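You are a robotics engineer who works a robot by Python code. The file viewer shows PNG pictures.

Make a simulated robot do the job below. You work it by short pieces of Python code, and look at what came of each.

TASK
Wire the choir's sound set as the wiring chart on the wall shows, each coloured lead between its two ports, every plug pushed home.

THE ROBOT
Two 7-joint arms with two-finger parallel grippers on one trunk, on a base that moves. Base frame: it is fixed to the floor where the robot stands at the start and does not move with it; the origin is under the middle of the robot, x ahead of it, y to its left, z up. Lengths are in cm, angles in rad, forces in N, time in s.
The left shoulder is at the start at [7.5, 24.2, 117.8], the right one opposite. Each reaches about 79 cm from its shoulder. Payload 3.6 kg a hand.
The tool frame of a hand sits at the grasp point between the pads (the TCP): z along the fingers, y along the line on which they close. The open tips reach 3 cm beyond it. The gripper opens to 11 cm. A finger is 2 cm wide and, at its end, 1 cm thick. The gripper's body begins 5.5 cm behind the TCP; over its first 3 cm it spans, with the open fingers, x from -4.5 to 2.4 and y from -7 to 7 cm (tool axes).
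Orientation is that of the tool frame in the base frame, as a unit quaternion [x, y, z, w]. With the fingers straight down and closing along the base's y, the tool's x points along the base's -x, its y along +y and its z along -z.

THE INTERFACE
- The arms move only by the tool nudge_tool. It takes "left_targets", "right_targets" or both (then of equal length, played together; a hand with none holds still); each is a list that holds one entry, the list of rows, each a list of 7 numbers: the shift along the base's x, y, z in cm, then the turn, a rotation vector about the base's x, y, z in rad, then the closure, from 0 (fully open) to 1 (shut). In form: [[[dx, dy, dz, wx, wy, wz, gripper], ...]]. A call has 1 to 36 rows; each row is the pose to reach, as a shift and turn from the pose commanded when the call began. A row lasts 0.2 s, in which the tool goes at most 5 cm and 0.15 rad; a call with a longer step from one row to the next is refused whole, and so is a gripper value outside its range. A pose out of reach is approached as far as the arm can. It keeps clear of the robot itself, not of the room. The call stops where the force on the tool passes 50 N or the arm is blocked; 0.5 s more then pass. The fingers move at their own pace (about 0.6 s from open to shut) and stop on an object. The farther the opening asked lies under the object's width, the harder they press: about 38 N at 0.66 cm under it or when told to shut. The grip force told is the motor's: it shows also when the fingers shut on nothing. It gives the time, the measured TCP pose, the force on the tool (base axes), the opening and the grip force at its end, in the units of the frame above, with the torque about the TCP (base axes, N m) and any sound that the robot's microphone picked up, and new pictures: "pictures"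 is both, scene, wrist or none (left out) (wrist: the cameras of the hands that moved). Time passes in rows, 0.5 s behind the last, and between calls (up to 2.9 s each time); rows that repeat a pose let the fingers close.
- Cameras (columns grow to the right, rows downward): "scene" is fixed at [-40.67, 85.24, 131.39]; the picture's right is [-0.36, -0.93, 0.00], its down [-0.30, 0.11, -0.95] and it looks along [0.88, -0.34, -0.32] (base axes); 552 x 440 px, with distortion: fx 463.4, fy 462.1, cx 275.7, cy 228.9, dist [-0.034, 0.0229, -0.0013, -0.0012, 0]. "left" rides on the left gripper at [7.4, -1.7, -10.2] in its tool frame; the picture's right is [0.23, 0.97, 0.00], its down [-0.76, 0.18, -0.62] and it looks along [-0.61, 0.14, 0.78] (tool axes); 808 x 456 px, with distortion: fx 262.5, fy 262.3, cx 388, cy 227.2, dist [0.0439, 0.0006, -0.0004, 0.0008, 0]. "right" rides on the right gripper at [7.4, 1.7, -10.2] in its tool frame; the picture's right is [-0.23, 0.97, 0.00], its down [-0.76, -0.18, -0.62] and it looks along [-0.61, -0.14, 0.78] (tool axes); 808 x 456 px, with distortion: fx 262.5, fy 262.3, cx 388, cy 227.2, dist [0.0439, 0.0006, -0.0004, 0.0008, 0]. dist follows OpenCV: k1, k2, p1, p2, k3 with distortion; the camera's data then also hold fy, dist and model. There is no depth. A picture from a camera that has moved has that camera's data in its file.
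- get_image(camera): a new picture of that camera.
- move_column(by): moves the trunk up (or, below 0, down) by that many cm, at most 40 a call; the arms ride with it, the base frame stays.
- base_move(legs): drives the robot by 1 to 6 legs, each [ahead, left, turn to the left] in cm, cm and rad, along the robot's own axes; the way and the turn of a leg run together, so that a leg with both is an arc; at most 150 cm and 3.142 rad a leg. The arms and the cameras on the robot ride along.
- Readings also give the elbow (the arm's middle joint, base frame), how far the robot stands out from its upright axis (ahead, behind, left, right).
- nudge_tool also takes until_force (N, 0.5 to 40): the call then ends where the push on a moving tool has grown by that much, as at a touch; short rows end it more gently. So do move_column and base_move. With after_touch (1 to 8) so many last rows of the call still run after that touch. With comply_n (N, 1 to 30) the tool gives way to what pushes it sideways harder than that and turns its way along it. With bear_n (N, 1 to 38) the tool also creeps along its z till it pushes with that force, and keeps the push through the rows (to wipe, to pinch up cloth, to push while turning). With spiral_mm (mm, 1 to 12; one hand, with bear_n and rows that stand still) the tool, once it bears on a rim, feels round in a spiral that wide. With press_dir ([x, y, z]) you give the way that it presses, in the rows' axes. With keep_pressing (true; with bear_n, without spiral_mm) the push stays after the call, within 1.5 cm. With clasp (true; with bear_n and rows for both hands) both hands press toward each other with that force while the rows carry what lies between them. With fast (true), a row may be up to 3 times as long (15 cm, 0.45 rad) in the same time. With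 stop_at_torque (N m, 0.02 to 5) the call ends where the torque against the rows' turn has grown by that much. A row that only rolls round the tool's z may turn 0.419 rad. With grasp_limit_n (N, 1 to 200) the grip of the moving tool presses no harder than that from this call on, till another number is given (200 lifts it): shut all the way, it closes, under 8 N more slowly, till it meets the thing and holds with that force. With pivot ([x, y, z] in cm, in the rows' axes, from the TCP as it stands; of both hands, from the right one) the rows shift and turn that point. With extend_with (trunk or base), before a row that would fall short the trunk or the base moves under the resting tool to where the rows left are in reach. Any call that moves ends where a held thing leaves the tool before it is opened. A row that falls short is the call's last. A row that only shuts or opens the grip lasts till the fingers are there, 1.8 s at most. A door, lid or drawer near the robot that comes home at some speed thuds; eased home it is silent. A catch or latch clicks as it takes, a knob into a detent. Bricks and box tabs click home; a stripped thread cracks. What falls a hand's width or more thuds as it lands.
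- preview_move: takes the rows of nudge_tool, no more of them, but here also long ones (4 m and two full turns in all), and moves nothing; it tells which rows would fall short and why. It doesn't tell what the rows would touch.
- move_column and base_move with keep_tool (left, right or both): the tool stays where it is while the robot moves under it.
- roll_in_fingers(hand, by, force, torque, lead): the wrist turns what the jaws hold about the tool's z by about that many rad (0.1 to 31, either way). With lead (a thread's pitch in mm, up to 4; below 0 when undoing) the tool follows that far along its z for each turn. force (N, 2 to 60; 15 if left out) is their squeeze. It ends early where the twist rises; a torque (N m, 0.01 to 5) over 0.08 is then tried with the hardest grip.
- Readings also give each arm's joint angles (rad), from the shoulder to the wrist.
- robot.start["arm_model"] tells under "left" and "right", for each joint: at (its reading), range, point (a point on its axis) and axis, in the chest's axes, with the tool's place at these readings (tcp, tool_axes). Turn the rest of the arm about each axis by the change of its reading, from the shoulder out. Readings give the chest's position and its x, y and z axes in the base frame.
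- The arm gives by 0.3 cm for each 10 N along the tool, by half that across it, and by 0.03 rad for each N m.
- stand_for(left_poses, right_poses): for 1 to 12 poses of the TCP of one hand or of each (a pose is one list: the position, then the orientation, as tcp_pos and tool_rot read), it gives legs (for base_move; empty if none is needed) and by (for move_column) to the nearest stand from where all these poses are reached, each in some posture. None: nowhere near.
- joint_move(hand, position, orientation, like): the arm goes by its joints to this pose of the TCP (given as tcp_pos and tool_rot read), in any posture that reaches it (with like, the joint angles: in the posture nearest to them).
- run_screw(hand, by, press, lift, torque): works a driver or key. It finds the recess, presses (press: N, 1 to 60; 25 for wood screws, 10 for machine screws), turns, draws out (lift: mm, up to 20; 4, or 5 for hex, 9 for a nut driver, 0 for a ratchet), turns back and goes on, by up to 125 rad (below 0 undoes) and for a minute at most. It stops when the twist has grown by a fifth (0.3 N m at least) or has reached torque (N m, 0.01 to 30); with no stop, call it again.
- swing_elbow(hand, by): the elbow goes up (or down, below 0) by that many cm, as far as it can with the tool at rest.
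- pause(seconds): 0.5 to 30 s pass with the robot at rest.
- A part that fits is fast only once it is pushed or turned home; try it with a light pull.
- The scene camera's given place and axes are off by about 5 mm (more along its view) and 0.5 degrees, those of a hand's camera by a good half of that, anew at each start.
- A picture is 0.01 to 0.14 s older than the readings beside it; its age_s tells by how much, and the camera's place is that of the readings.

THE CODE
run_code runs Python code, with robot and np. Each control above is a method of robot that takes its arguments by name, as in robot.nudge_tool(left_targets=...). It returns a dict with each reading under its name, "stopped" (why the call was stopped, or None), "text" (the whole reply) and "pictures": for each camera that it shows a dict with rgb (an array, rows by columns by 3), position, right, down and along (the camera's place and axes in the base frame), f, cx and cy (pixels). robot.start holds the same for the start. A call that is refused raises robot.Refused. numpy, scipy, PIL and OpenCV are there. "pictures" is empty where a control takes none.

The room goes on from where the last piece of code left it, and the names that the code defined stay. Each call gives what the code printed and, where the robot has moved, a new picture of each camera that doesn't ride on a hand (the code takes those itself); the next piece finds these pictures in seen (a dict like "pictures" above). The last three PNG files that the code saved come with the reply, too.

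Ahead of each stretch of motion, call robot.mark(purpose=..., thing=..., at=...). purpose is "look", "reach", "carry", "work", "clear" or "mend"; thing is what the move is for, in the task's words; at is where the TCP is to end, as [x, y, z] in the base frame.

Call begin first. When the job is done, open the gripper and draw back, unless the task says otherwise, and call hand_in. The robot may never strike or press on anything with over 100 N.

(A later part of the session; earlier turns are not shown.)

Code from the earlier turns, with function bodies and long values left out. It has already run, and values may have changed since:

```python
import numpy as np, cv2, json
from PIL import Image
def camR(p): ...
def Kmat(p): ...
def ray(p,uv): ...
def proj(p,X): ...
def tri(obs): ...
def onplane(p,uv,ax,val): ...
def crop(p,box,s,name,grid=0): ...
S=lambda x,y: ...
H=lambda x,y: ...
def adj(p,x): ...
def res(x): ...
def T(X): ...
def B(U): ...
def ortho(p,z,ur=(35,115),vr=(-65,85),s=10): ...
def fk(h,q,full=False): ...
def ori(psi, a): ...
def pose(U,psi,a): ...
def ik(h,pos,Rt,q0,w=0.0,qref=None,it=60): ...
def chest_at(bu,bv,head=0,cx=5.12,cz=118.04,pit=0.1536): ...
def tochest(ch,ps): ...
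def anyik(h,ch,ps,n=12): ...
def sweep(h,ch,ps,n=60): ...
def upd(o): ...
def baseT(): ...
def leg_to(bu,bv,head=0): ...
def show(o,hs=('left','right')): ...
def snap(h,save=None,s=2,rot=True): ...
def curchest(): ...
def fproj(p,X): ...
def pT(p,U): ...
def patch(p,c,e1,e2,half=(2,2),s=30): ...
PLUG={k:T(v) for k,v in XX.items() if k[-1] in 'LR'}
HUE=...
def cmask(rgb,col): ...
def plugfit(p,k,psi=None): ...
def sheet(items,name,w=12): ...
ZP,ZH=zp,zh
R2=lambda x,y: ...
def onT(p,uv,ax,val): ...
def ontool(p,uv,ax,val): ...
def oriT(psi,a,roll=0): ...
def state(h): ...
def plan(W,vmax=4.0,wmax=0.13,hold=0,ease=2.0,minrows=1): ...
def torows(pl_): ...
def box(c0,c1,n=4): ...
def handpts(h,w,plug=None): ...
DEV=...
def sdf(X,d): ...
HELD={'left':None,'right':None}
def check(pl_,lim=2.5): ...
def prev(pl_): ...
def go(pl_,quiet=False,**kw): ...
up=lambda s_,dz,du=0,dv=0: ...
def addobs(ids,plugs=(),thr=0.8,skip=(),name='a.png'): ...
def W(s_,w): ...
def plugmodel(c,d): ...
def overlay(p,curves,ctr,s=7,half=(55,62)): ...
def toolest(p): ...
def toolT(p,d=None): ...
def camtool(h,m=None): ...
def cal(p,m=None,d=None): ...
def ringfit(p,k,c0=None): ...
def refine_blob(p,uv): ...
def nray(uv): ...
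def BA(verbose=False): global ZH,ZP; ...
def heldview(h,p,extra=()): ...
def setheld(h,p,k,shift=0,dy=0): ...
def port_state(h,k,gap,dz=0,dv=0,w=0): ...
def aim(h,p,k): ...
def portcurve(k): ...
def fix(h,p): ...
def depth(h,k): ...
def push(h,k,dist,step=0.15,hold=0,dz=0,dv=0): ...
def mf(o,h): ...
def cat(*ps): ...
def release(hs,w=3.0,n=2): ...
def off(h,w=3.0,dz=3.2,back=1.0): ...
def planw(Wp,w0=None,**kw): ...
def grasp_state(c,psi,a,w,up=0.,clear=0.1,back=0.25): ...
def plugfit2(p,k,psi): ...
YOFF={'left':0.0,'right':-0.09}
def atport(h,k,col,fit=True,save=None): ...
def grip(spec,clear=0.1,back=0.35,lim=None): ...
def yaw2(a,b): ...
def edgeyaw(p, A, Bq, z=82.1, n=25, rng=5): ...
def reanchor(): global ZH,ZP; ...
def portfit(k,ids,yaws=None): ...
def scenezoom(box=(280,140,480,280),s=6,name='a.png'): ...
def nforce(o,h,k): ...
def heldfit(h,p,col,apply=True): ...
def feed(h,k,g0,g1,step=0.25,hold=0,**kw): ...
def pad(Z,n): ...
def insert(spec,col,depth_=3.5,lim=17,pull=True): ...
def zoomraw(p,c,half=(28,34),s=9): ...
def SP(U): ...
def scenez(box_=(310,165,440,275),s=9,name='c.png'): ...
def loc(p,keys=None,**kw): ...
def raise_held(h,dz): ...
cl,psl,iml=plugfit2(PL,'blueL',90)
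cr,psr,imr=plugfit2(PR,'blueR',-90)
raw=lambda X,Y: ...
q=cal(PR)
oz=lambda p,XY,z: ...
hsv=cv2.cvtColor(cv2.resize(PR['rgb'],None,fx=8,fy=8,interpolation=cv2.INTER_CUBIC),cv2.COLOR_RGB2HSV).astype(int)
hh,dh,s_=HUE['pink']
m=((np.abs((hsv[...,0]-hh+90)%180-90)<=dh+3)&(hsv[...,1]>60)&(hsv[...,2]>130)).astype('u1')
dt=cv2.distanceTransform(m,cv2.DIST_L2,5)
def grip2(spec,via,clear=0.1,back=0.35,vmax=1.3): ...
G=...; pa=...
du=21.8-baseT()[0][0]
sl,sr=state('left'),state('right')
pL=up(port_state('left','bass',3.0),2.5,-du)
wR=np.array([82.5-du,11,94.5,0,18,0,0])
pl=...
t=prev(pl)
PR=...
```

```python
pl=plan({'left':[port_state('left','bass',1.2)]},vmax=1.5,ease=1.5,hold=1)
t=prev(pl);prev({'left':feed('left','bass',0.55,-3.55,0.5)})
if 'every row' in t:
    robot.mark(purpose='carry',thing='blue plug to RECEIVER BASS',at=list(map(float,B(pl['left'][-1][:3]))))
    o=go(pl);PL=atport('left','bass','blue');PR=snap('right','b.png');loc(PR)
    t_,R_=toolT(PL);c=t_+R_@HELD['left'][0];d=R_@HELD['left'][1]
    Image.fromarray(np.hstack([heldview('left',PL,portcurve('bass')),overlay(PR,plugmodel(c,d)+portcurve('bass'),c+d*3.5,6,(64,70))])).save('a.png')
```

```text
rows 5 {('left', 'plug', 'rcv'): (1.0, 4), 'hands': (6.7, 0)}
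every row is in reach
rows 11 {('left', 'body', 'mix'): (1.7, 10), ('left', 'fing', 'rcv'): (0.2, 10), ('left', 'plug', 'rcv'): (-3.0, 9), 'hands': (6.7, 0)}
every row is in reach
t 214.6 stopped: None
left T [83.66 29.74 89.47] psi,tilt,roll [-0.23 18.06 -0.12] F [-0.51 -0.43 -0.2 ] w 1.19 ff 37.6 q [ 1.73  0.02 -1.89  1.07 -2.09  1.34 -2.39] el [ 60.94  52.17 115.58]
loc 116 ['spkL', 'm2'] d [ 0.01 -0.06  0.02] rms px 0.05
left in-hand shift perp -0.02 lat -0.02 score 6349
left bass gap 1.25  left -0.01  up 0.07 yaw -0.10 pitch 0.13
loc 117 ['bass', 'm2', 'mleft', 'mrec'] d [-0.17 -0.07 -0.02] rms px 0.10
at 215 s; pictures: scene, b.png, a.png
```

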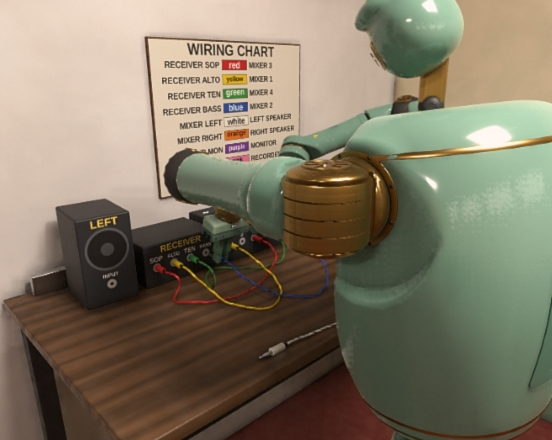

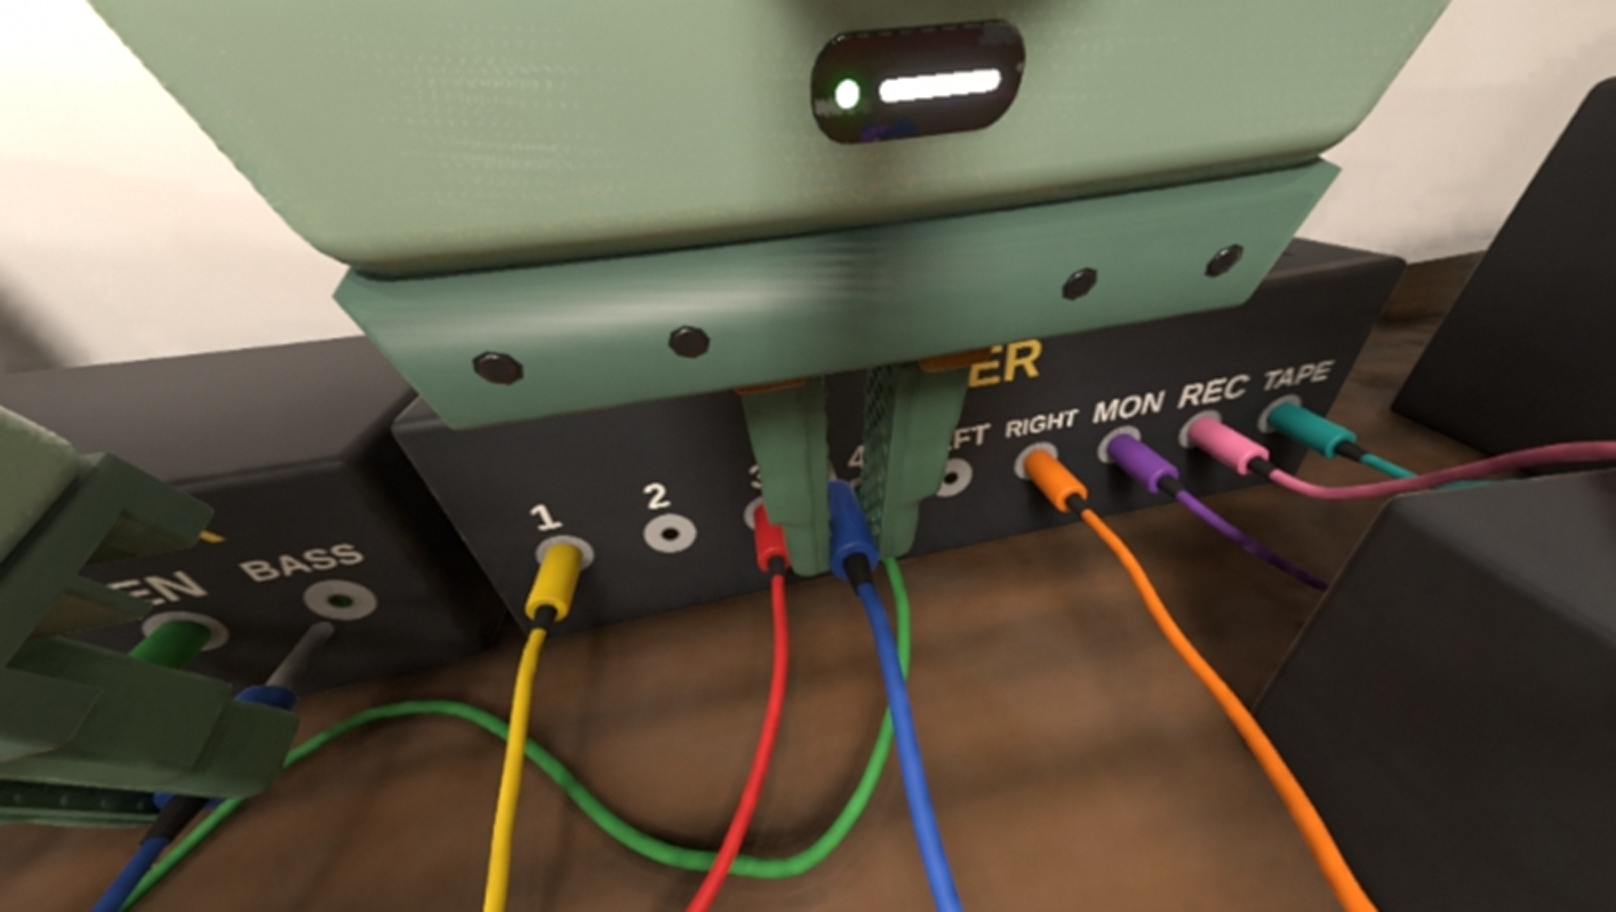

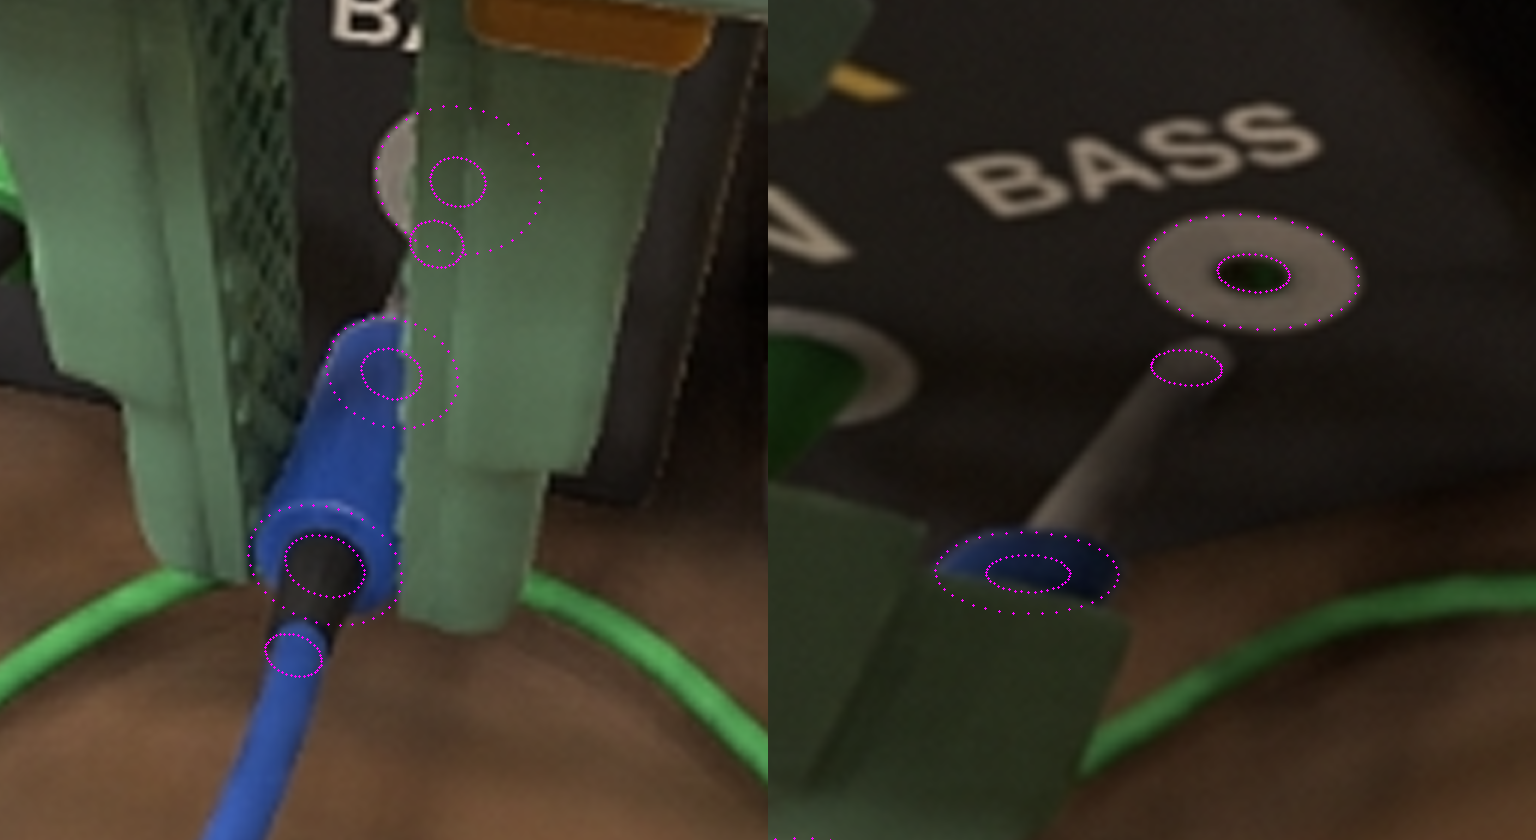

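```python
ok=insert({'left':'bass'},'blue',depth_=3.55,lim=18);print(ok)
PR=snap('right','b.png')
```

```text
t 219.2 stopped: None
left T [87.81 29.61 89.75] psi,tilt,roll [ 0.16 16.94  0.17] F [-16.2    4.06  -0.7 ] w 1.19 ff 37.6 q [ 1.67 -0.15 -1.86  0.62 -1.98  1.35 -2.69] el [ 60.11  46.9  113.77]
heard snap
loc 118 ['spkL', 'm2'] d [ 0.08 -0.09 -0.04] rms px 0.07
left bass gap -2.91  left 0.06  up -0.00 yaw 0.33 pitch -0.98
push {'left': np.float64(15.308582185486276)} depth {'left': np.float64(2.91326450647587)}
pull {'left': array([-1.4 ,  0.27, -1.07])}
loc 119 ['spkL', 'm2'] d [ 0.07  0.01 -0.02] rms px 0.05
left bass gap -2.90  left 0.04  up -0.05 yaw 0.06 pitch -0.01
left in-hand shift perp -0.00 lat -0.01 score 6695
True
at 220 s; pictures: scene, a.png, c.png, b.png
```

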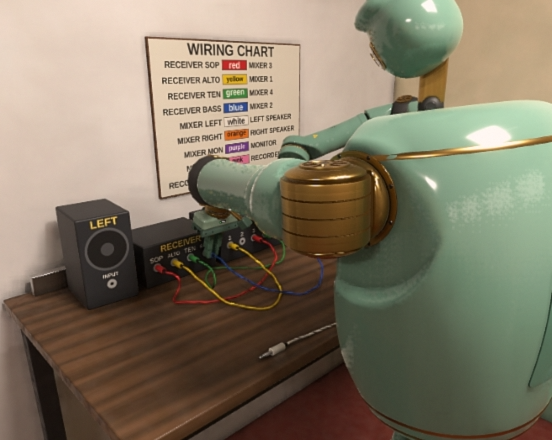

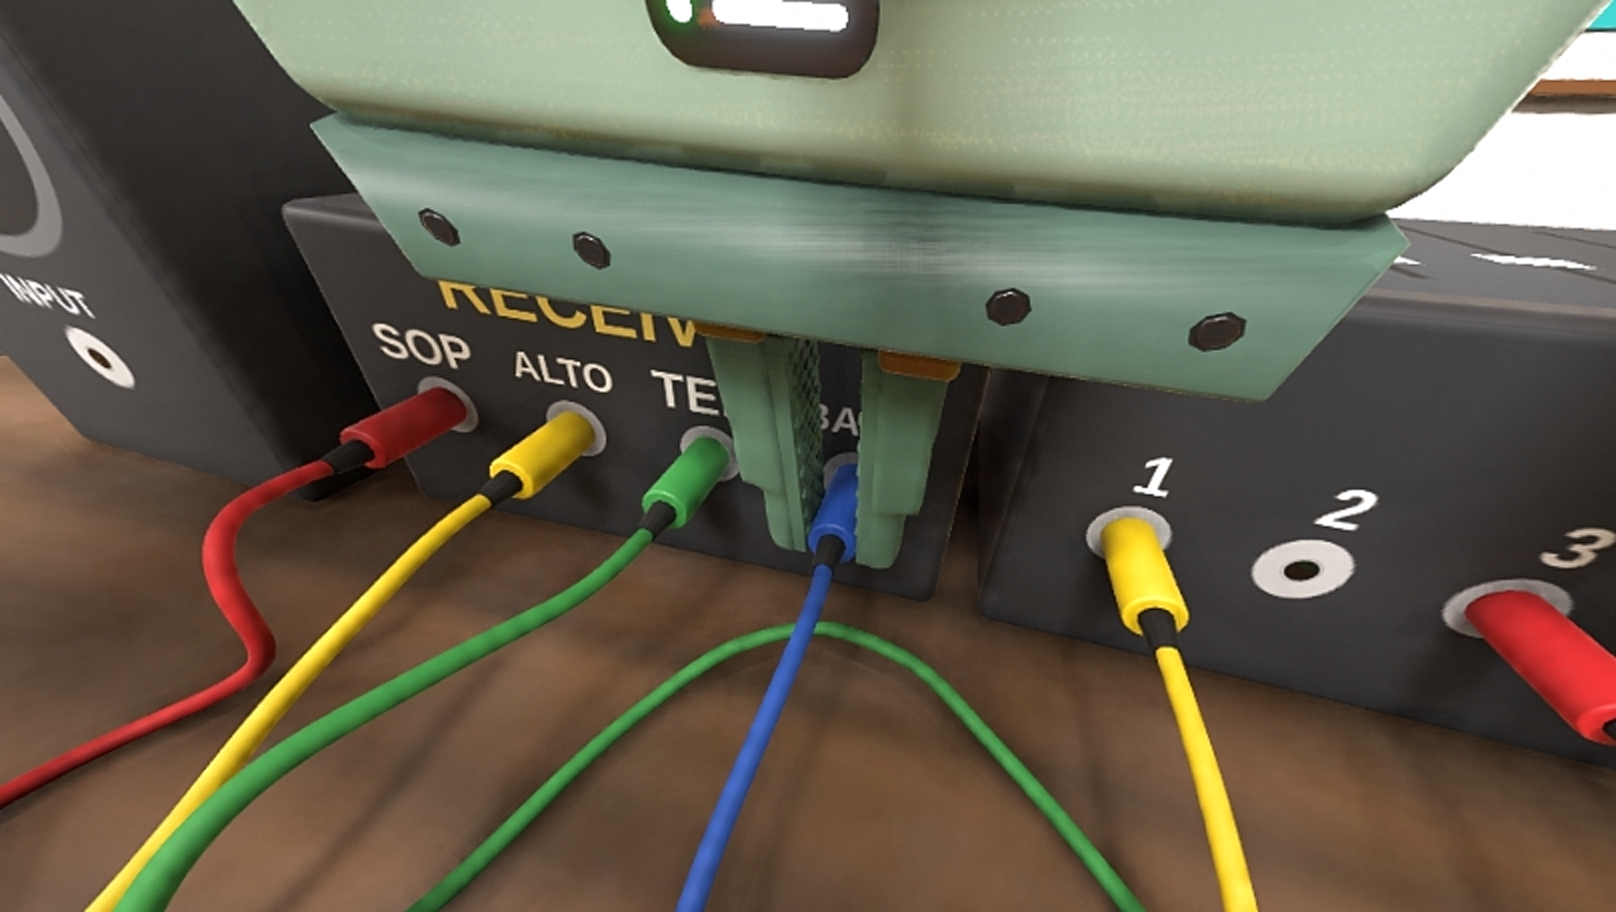

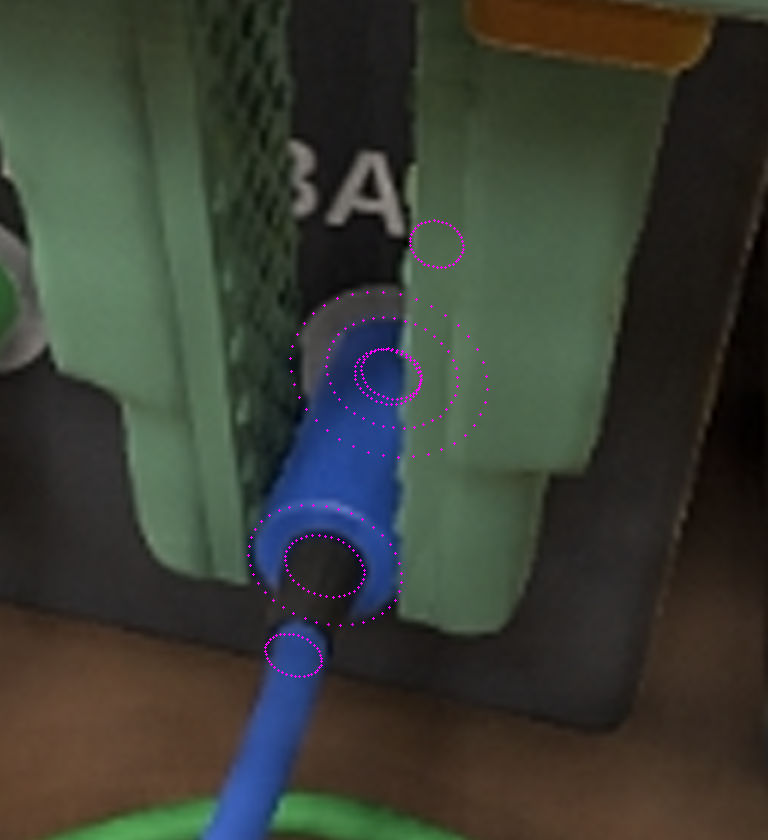

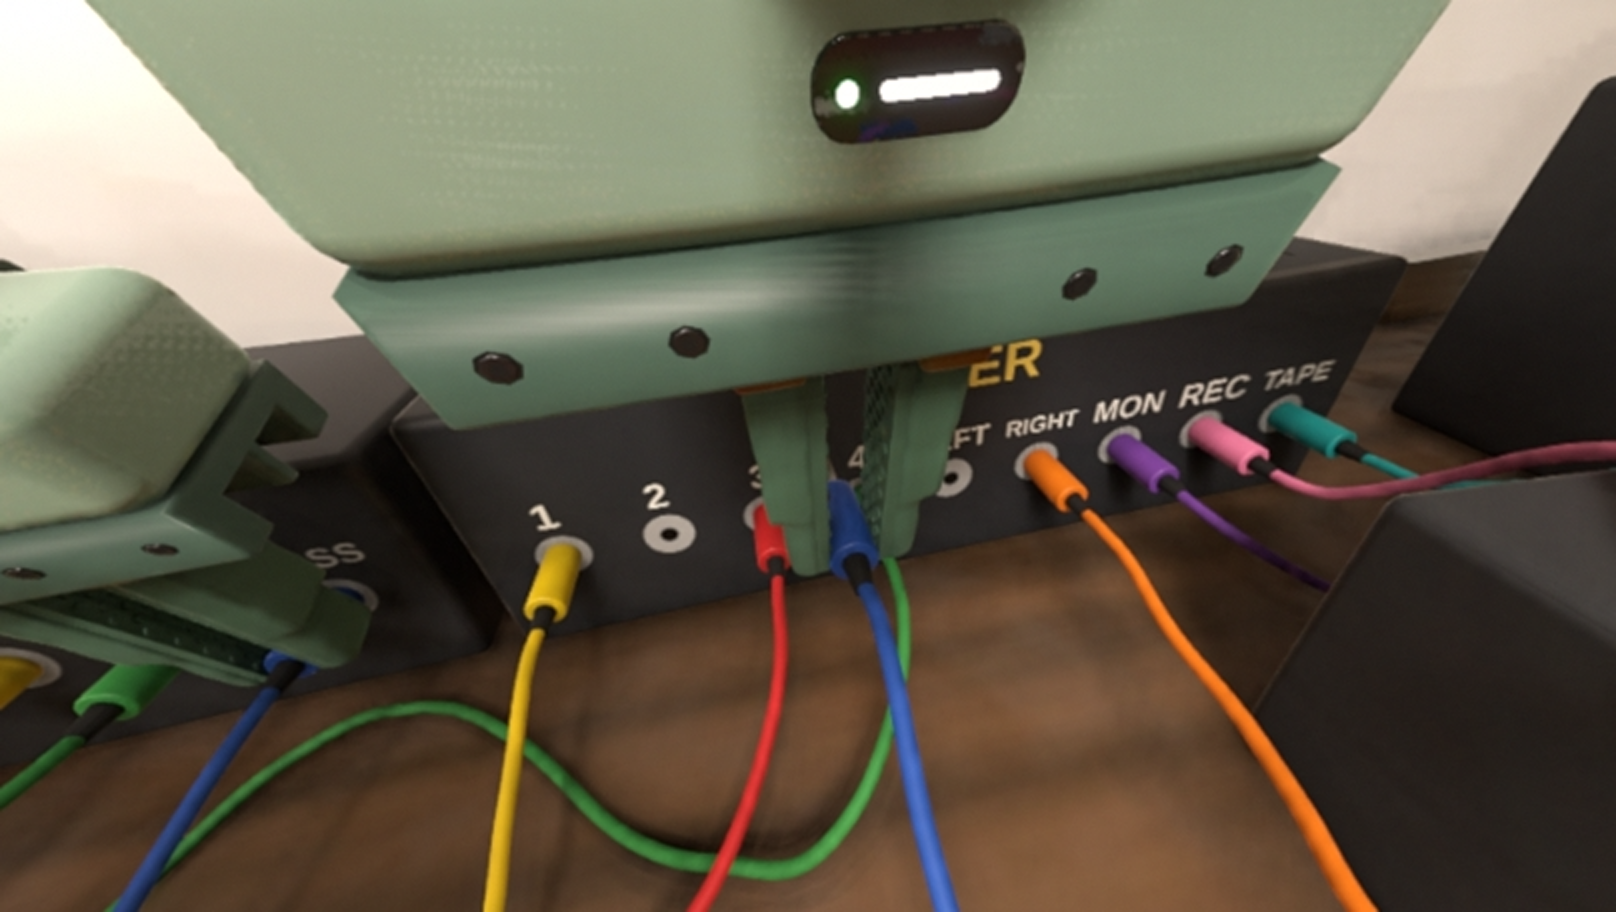

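```python
HELD['left']=None
loc(PR);fix('right',PR);heldfit('right',PR,'blue',True);raise_held('right',0.08);print(HELD['right'])
sr=state('right');pR=port_state('right','m2',1.2)
pl=cat({'left':release(['left'])['left'],'right':np.array([sr,sr])},planw({'left':[off('left',dz=3.5),[83.5,34,95,0,18,0,3],[82,36,95,0,18,0,3]],'right':[up(sr,-0.3,0,0.6),up(pR,2.6,-0.9,-1.0),pR]},{'left':3},vmax=2.2,hold=1))
print(np.round(np.hstack([pl['left'][:,:4],pl['right'][:,:4]]),1))
t=prev(pl)
if 'every row' in t:
    robot.mark(purpose='carry',thing='blue plug to MIXER 2',at=list(map(float,B(pR[:3]))))
    o=go(pl);PR=atport('right','m2','blue',fit=False);PL=snap('left','b.png');loc(PL)
    t_,R_=toolT(PR);c=t_+R_@HELD['right'][0];d=R_@HELD['right'][1]
    Image.fromarray(np.hstack([heldview('right',PR,portcurve('m2')),overlay(PL,plugmodel(c,d)+portcurve('m2'),c+d*3.5,6,(64,70))])).save('a.png')
```

```text
loc 120 ['m2', 'mleft', 'mrec'] d [-0.08 -0.04 -0.02] rms px 0.08
right in-hand shift perp -0.11 lat 0.02 score 6046
(array([-0.39, -0.08,  3.08]), array([-0.95,  0.  ,  0.31]))
[[87.8 29.6 89.7 -0.1 82.4 10.7 94.3 -0.3]
 [87.8 29.6 89.7 -0.1 82.4 10.7 94.3 -0.3]
 [87.7 29.6 90.3 -0.1 82.4 10.7 94.3 -0.3]
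 [87.3 29.6 92.  -0.1 82.4 10.9 94.2 -0.3]
 [86.6 29.6 93.4 -0.1 82.4 11.5 94.  -0.3]
 [85.5 30.9 94.3 -0.  82.5 13.3 93.5 -0.3]
 [84.2 33.  94.9 -0.  82.6 15.5 92.9 -0.3]
 [83.  34.6 95.   0.  82.9 16.7 91.8 -0.3]
 [82.3 35.7 95.   0.  83.4 17.2 90.3 -0.3]
 [82.  36.  95.   0.  83.6 17.3 89.8 -0.3]
 [82.  36.  95.   0.  83.6 17.3 89.8 -0.3]]
rows 11 {('left', 'body', 'mix'): (2.0, 0), ('left', 'fing', 'rcv'): (0.8, 0), ('right', 'plug', 'mix'): (0.9, 10), 'hands': (5.3, 6)}
every row is in reach
t 223.2 stopped: None
left T [81.91 36.14 94.92] psi,tilt,roll [-0.02 17.96 -0.02] F [-0.04 -0.09  0.1 ] w 3.02 ff 0.0 q [ 1.88  0.26 -1.9   1.39 -2.07  1.39 -2.36] el [ 60.32  59.49 119.99]
right T [83.59 17.39 89.86] psi,tilt,roll [-0.05 18.23  0.17] F [-0.03  0.45  0.1 ] w 1.23 ff 38.5 q [ 1.86  0.36 -2.06  1.38 -1.98  1.16 -2.36] el [ 59.93  -2.5  118.99]
loc 121 ['m4', 'mleft'] d [-0.12 -0.04 -0.1 ] rms px 0.05
right m2 gap 1.32  left -0.06  up -0.02 yaw 0.28 pitch -0.11
loc 122 ['spkL', 'm2'] d [-0.02 -0.12  0.05] rms px 0.07
at 223 s; pictures: scene, b.png, a.png
```

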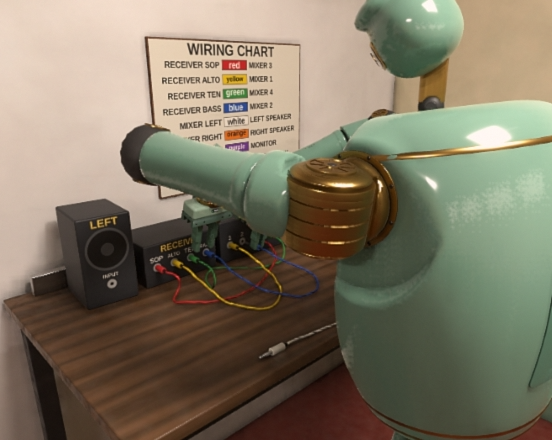

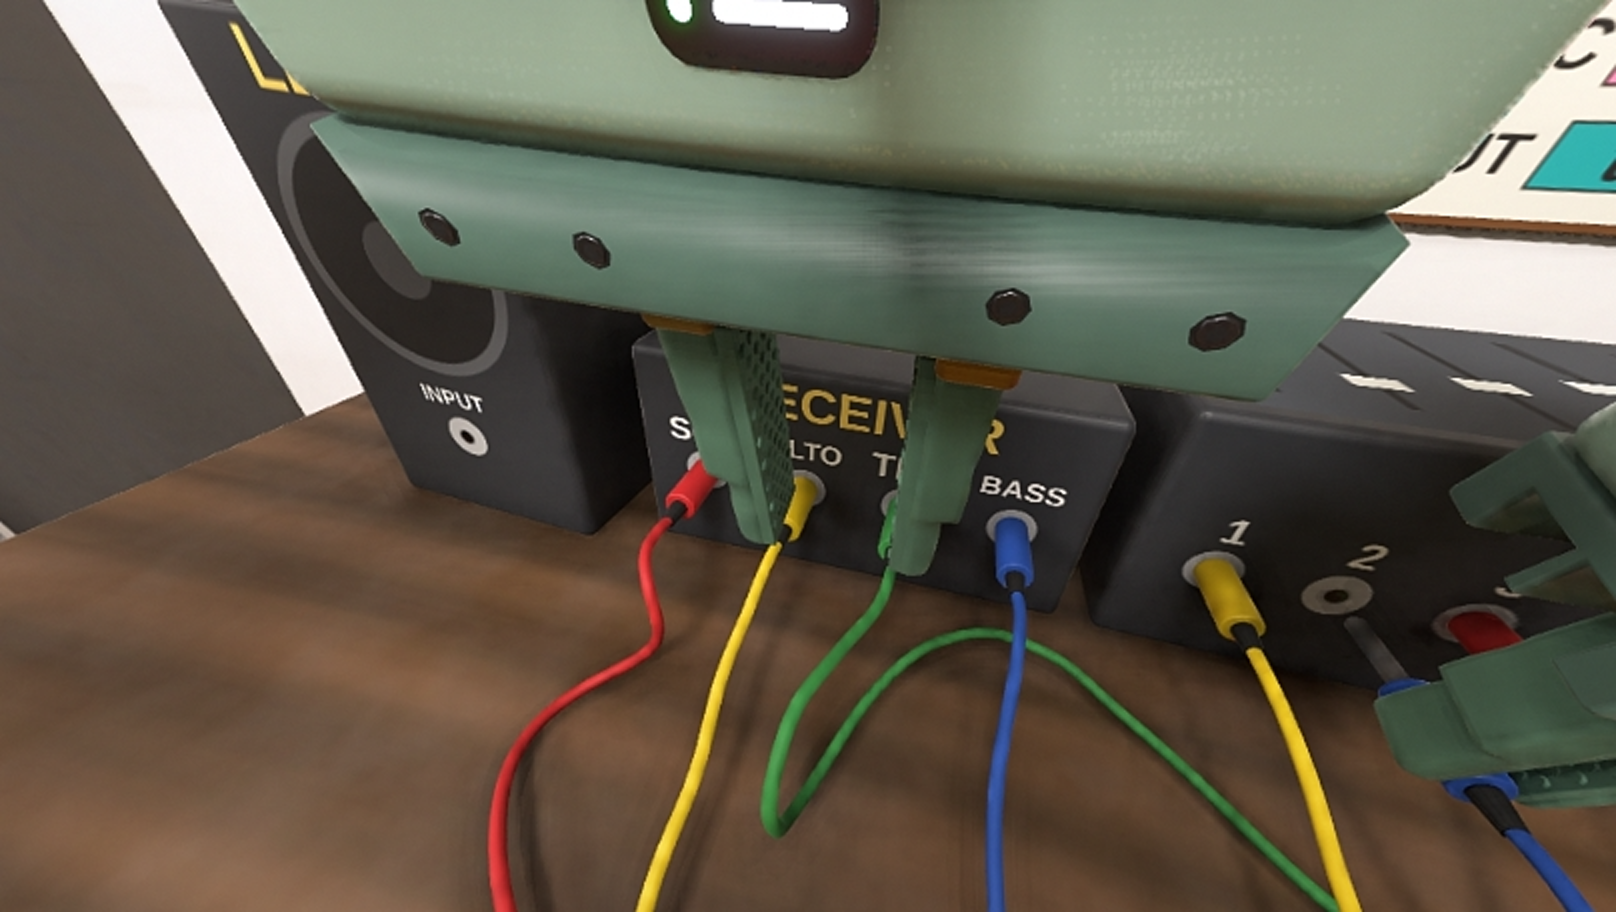

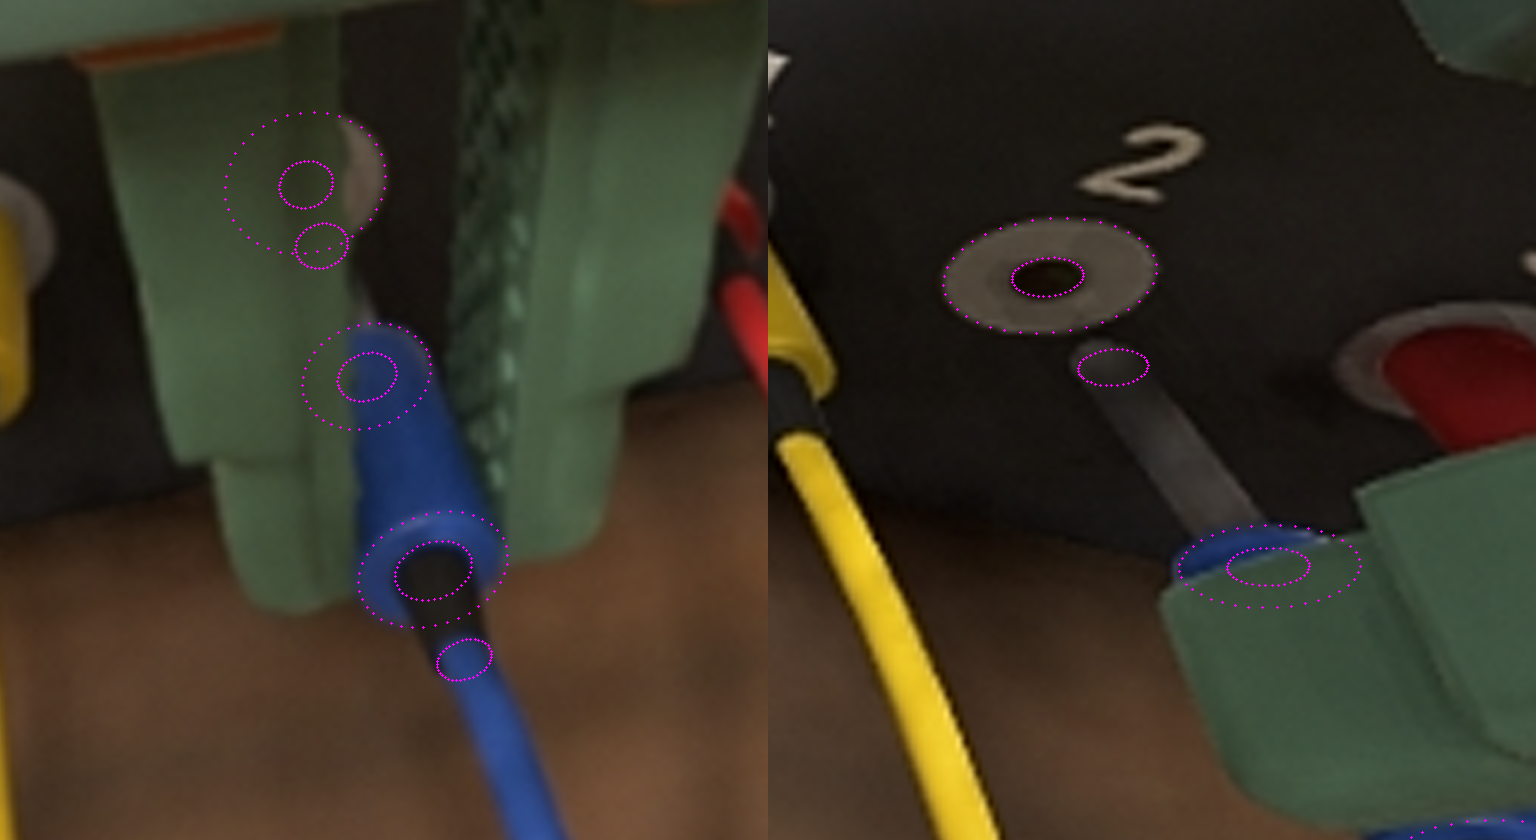

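```python
prev({'right':feed('right','m2',0.55,-3.55,0.5)})
ok=insert({'right':'m2'},'blue',depth_=3.55,lim=18);print(ok)
PL=snap('left','a.png')
```

```text
rows 11 {('right', 'body', 'mix'): (1.9, 10), ('right', 'fing', 'mix'): (0.1, 10), ('right', 'plug', 'mix'): (-3.9, 10), 'hands': (6.6, 0)}
every row is in reach
t 227.8 stopped: None
right T [87.93 17.3  89.73] psi,tilt,roll [-0.46 17.67 -0.24] F [-17.22  -1.15   1.9 ] w 1.23 ff 37.5 q [ 1.8   0.25 -2.03  1.07 -1.87  1.18 -2.58] el [ 60.2    0.52 116.94]
heard snap
loc 123 ['mleft'] d [-0.17 -0.04 -0.03] rms px 0.07
right m2 gap -2.90  left 0.02  up 0.03 yaw -0.24 pitch -0.66
push {'right': np.float64(16.89001069257438)} depth {'right': np.float64(2.896205199856329)}
pull {'right': array([-2.02, -0.24,  1.51])}
loc 124 ['mleft'] d [-0.19 -0.06 -0.02] rms px 0.07
right m2 gap -2.86  left 0.01  up -0.03 yaw -0.14 pitch 0.51
right in-hand shift perp -0.07 lat 0.01 score 6536
True
at 229 s; pictures: scene, b.png, c.png, a.png
```

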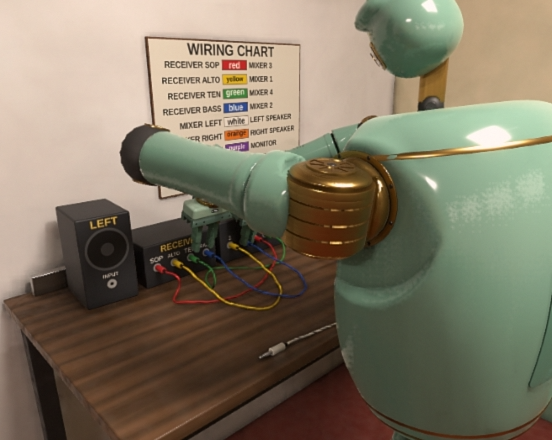

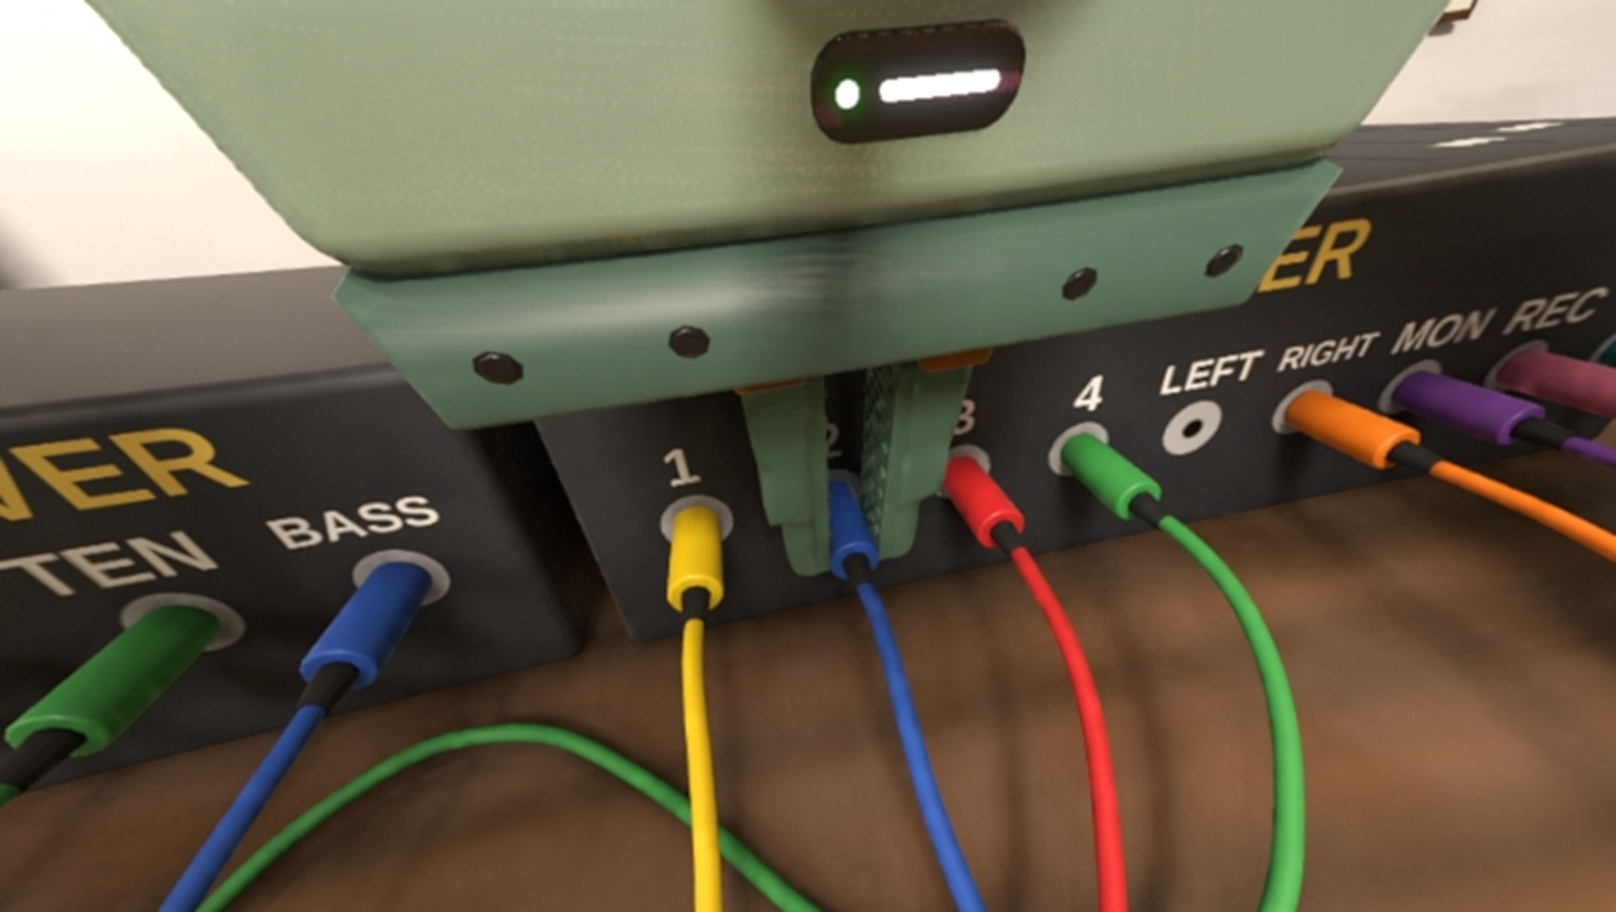

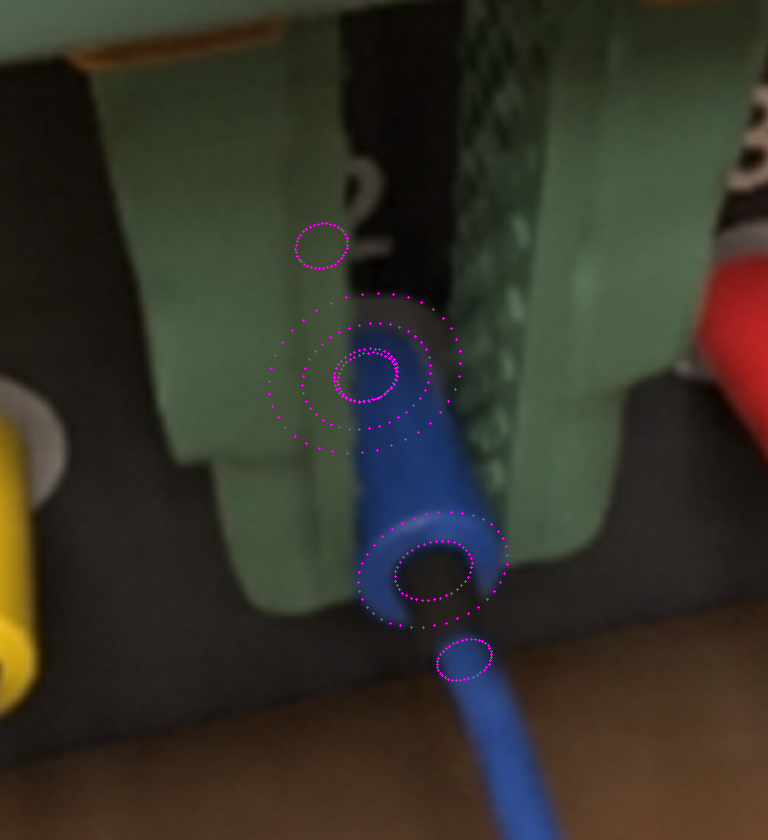

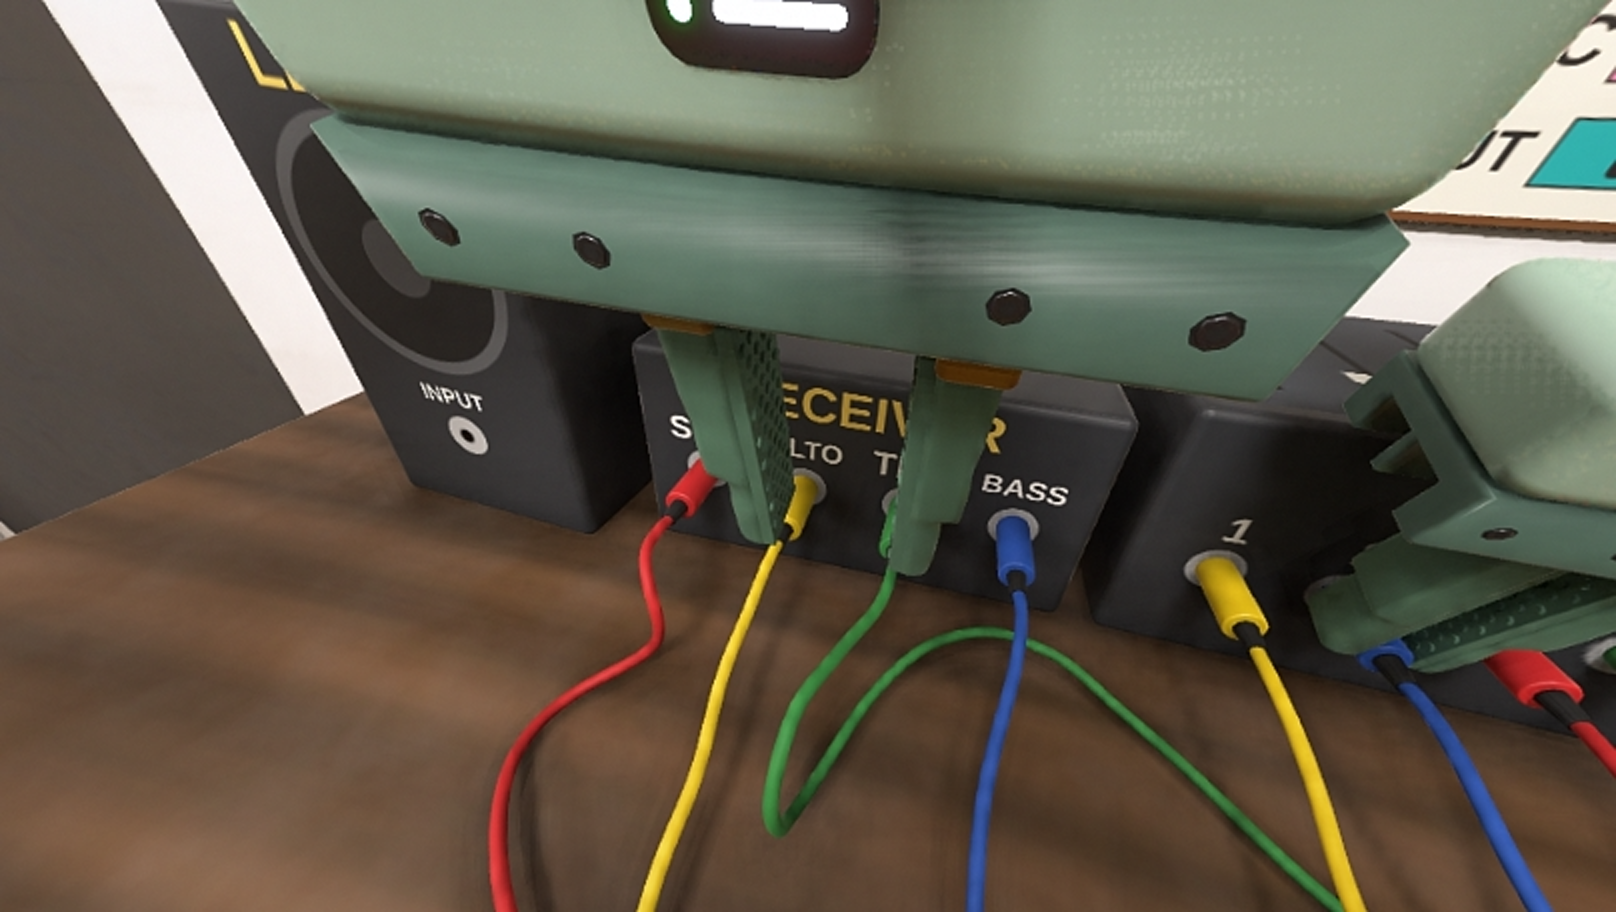

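```python
HELD['right']=None
b0=baseT()[0];bw=np.array([14.0,0.5]);du,dv=b0-bw;print(du,dv)
gl=grasp_state(PLUG['whiteL'],90,22,3.0);gr=grasp_state(PLUG['whiteR'],-90,18,3.0)
hl,hr=up(gl,7,du,dv),up(gr,8.2,du,dv)
sl=state('left')
pl=cat({'left':np.array([sl,sl]),'right':release(['right'])['right']},planw({'left':[up(sl,0.6,-2,2)+[0,0,0,3,0,0,0],[72,49,97,30,20,0,3],[62,63,96,68,22,0,3],hl],'right':[off('right',dz=4),[76,14,100,-25,18,0,3],[62,2,101,-68,18,0,3],hr]},{'right':3}))
t=prev(pl)
t2=prev(cat(pl,{'left':np.array([up(gl,z,du,dv) for z in (4,2,0)]),'right':np.array([up(gr,z,du,dv) for z in (4,2,0)])}))
print(DEV)
```

```text
7.550248663655033 29.46796593922641
rows 20 {('right', 'body', 'mix'): (2.2, 1), ('right', 'fing', 'mix'): (0.8, 1), 'hands': (6.6, 0)}
every row is in reach
rows 23 {('left', 'fing', 'table'): (0.1, 22), ('right', 'body', 'mix'): (2.2, 1), ('right', 'body', 'rec'): (0.1, 22), ('right', 'fing', 'mix'): (0.8, 1), ('right', 'fing', 'table'): (0.1, 22), 'hands': (6.6, 0)}
every row is in reach
{'spkL': (90.3, 61.8, -4.7, 14, 11.7, 102.8), 'rcv': (90.5, 46.8, 0, 14, 20.2, 92.8), 'mix': (90.4, 24.4, -0.4, 14, 40.5, 94.2), 'rec': (64.85, -0.7, -6.2, 14.6, 14.6, 93), 'mon': (80.1, -25.5, -5.5, 14.5, 10, 98.5), 'spkR': (87.95, -45.0, -30, 14, 11.8, 102.8), 'wall': (107, 150, 0, 10, 300, 250)}
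at 229 s; pictures: scene
```

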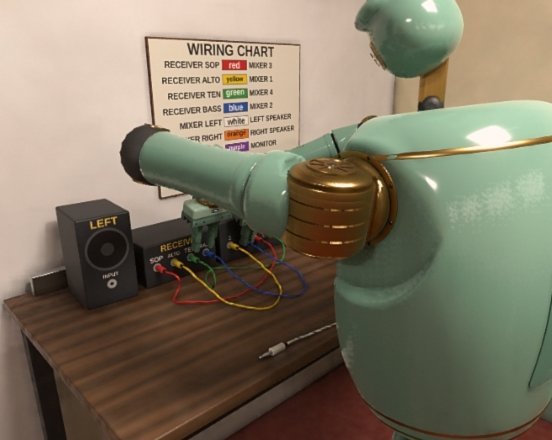

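```python
robot.mark(purpose='reach',thing='white lead plugs',at=list(map(float,B(up(gr,8.2)[:3]))))
o=go(pl)
if not o['stopped']:
    o=upd(robot.base_move(legs=[leg_to(*bw)]));show(o);print(baseT())
    PL=snap('left','a.png');PR=snap('right','b.png');fix('left',PL);fix('right',PR)
    cl,psl,iml=plugfit2(PL,'whiteL',90);cr,psr,imr=plugfit2(PR,'whiteR',-90)
    Image.fromarray(np.hstack([iml,imr])).save('c.png')
```

```text
t 233.6 stopped: None
left T [57.33 71.2  92.31] psi,tilt,roll [89.79 21.9   0.16] F [-0.34 -0.29 -0.2 ] w 3.02 ff 0.0 q [ 2.15  1.37 -2.25  2.29 -2.58  1.97 -1.28] el [ 38.29  84.26 118.07]
right T [ 57.21 -11.12  93.52] psi,tilt,roll [-89.93  17.62  -0.36] F [-0.18  0.08  0.3 ] w 3.01 ff 0.2 q [ 2.25  1.43 -2.29  2.29 -2.5   1.95 -1.34] el [ 36.49 -24.78 117.81]
t 236.2 stopped: None
left T [49.97 41.68 92.41] psi,tilt,roll [89.62 21.91  0.19] F [-0.57  1.22  0.3 ] w 3.02 ff 0.0 q [ 2.15  1.37 -2.26  2.29 -2.58  1.97 -1.28] el [ 30.78  54.52 117.91]
right T [ 49.47 -40.73  93.44] psi,tilt,roll [-89.94  17.71  -0.3 ] F [ 0.72 -0.09  0.  ] w 3.01 ff 0.1 q [ 2.25  1.42 -2.3   2.29 -2.5   1.95 -1.33] el [ 29.03 -54.15 117.92]
(array([14.37,  0.65]), np.float64(-0.004917044748378452))
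whiteL was [49.73 43.01] now [49.8  43.26] psi 88.2 score 5195
whiteR was [ 49.65 -41.83] now [ 49.48 -41.52] psi -92.8 score -1052
at 236 s; pictures: scene, a.png, b.png, c.png
```

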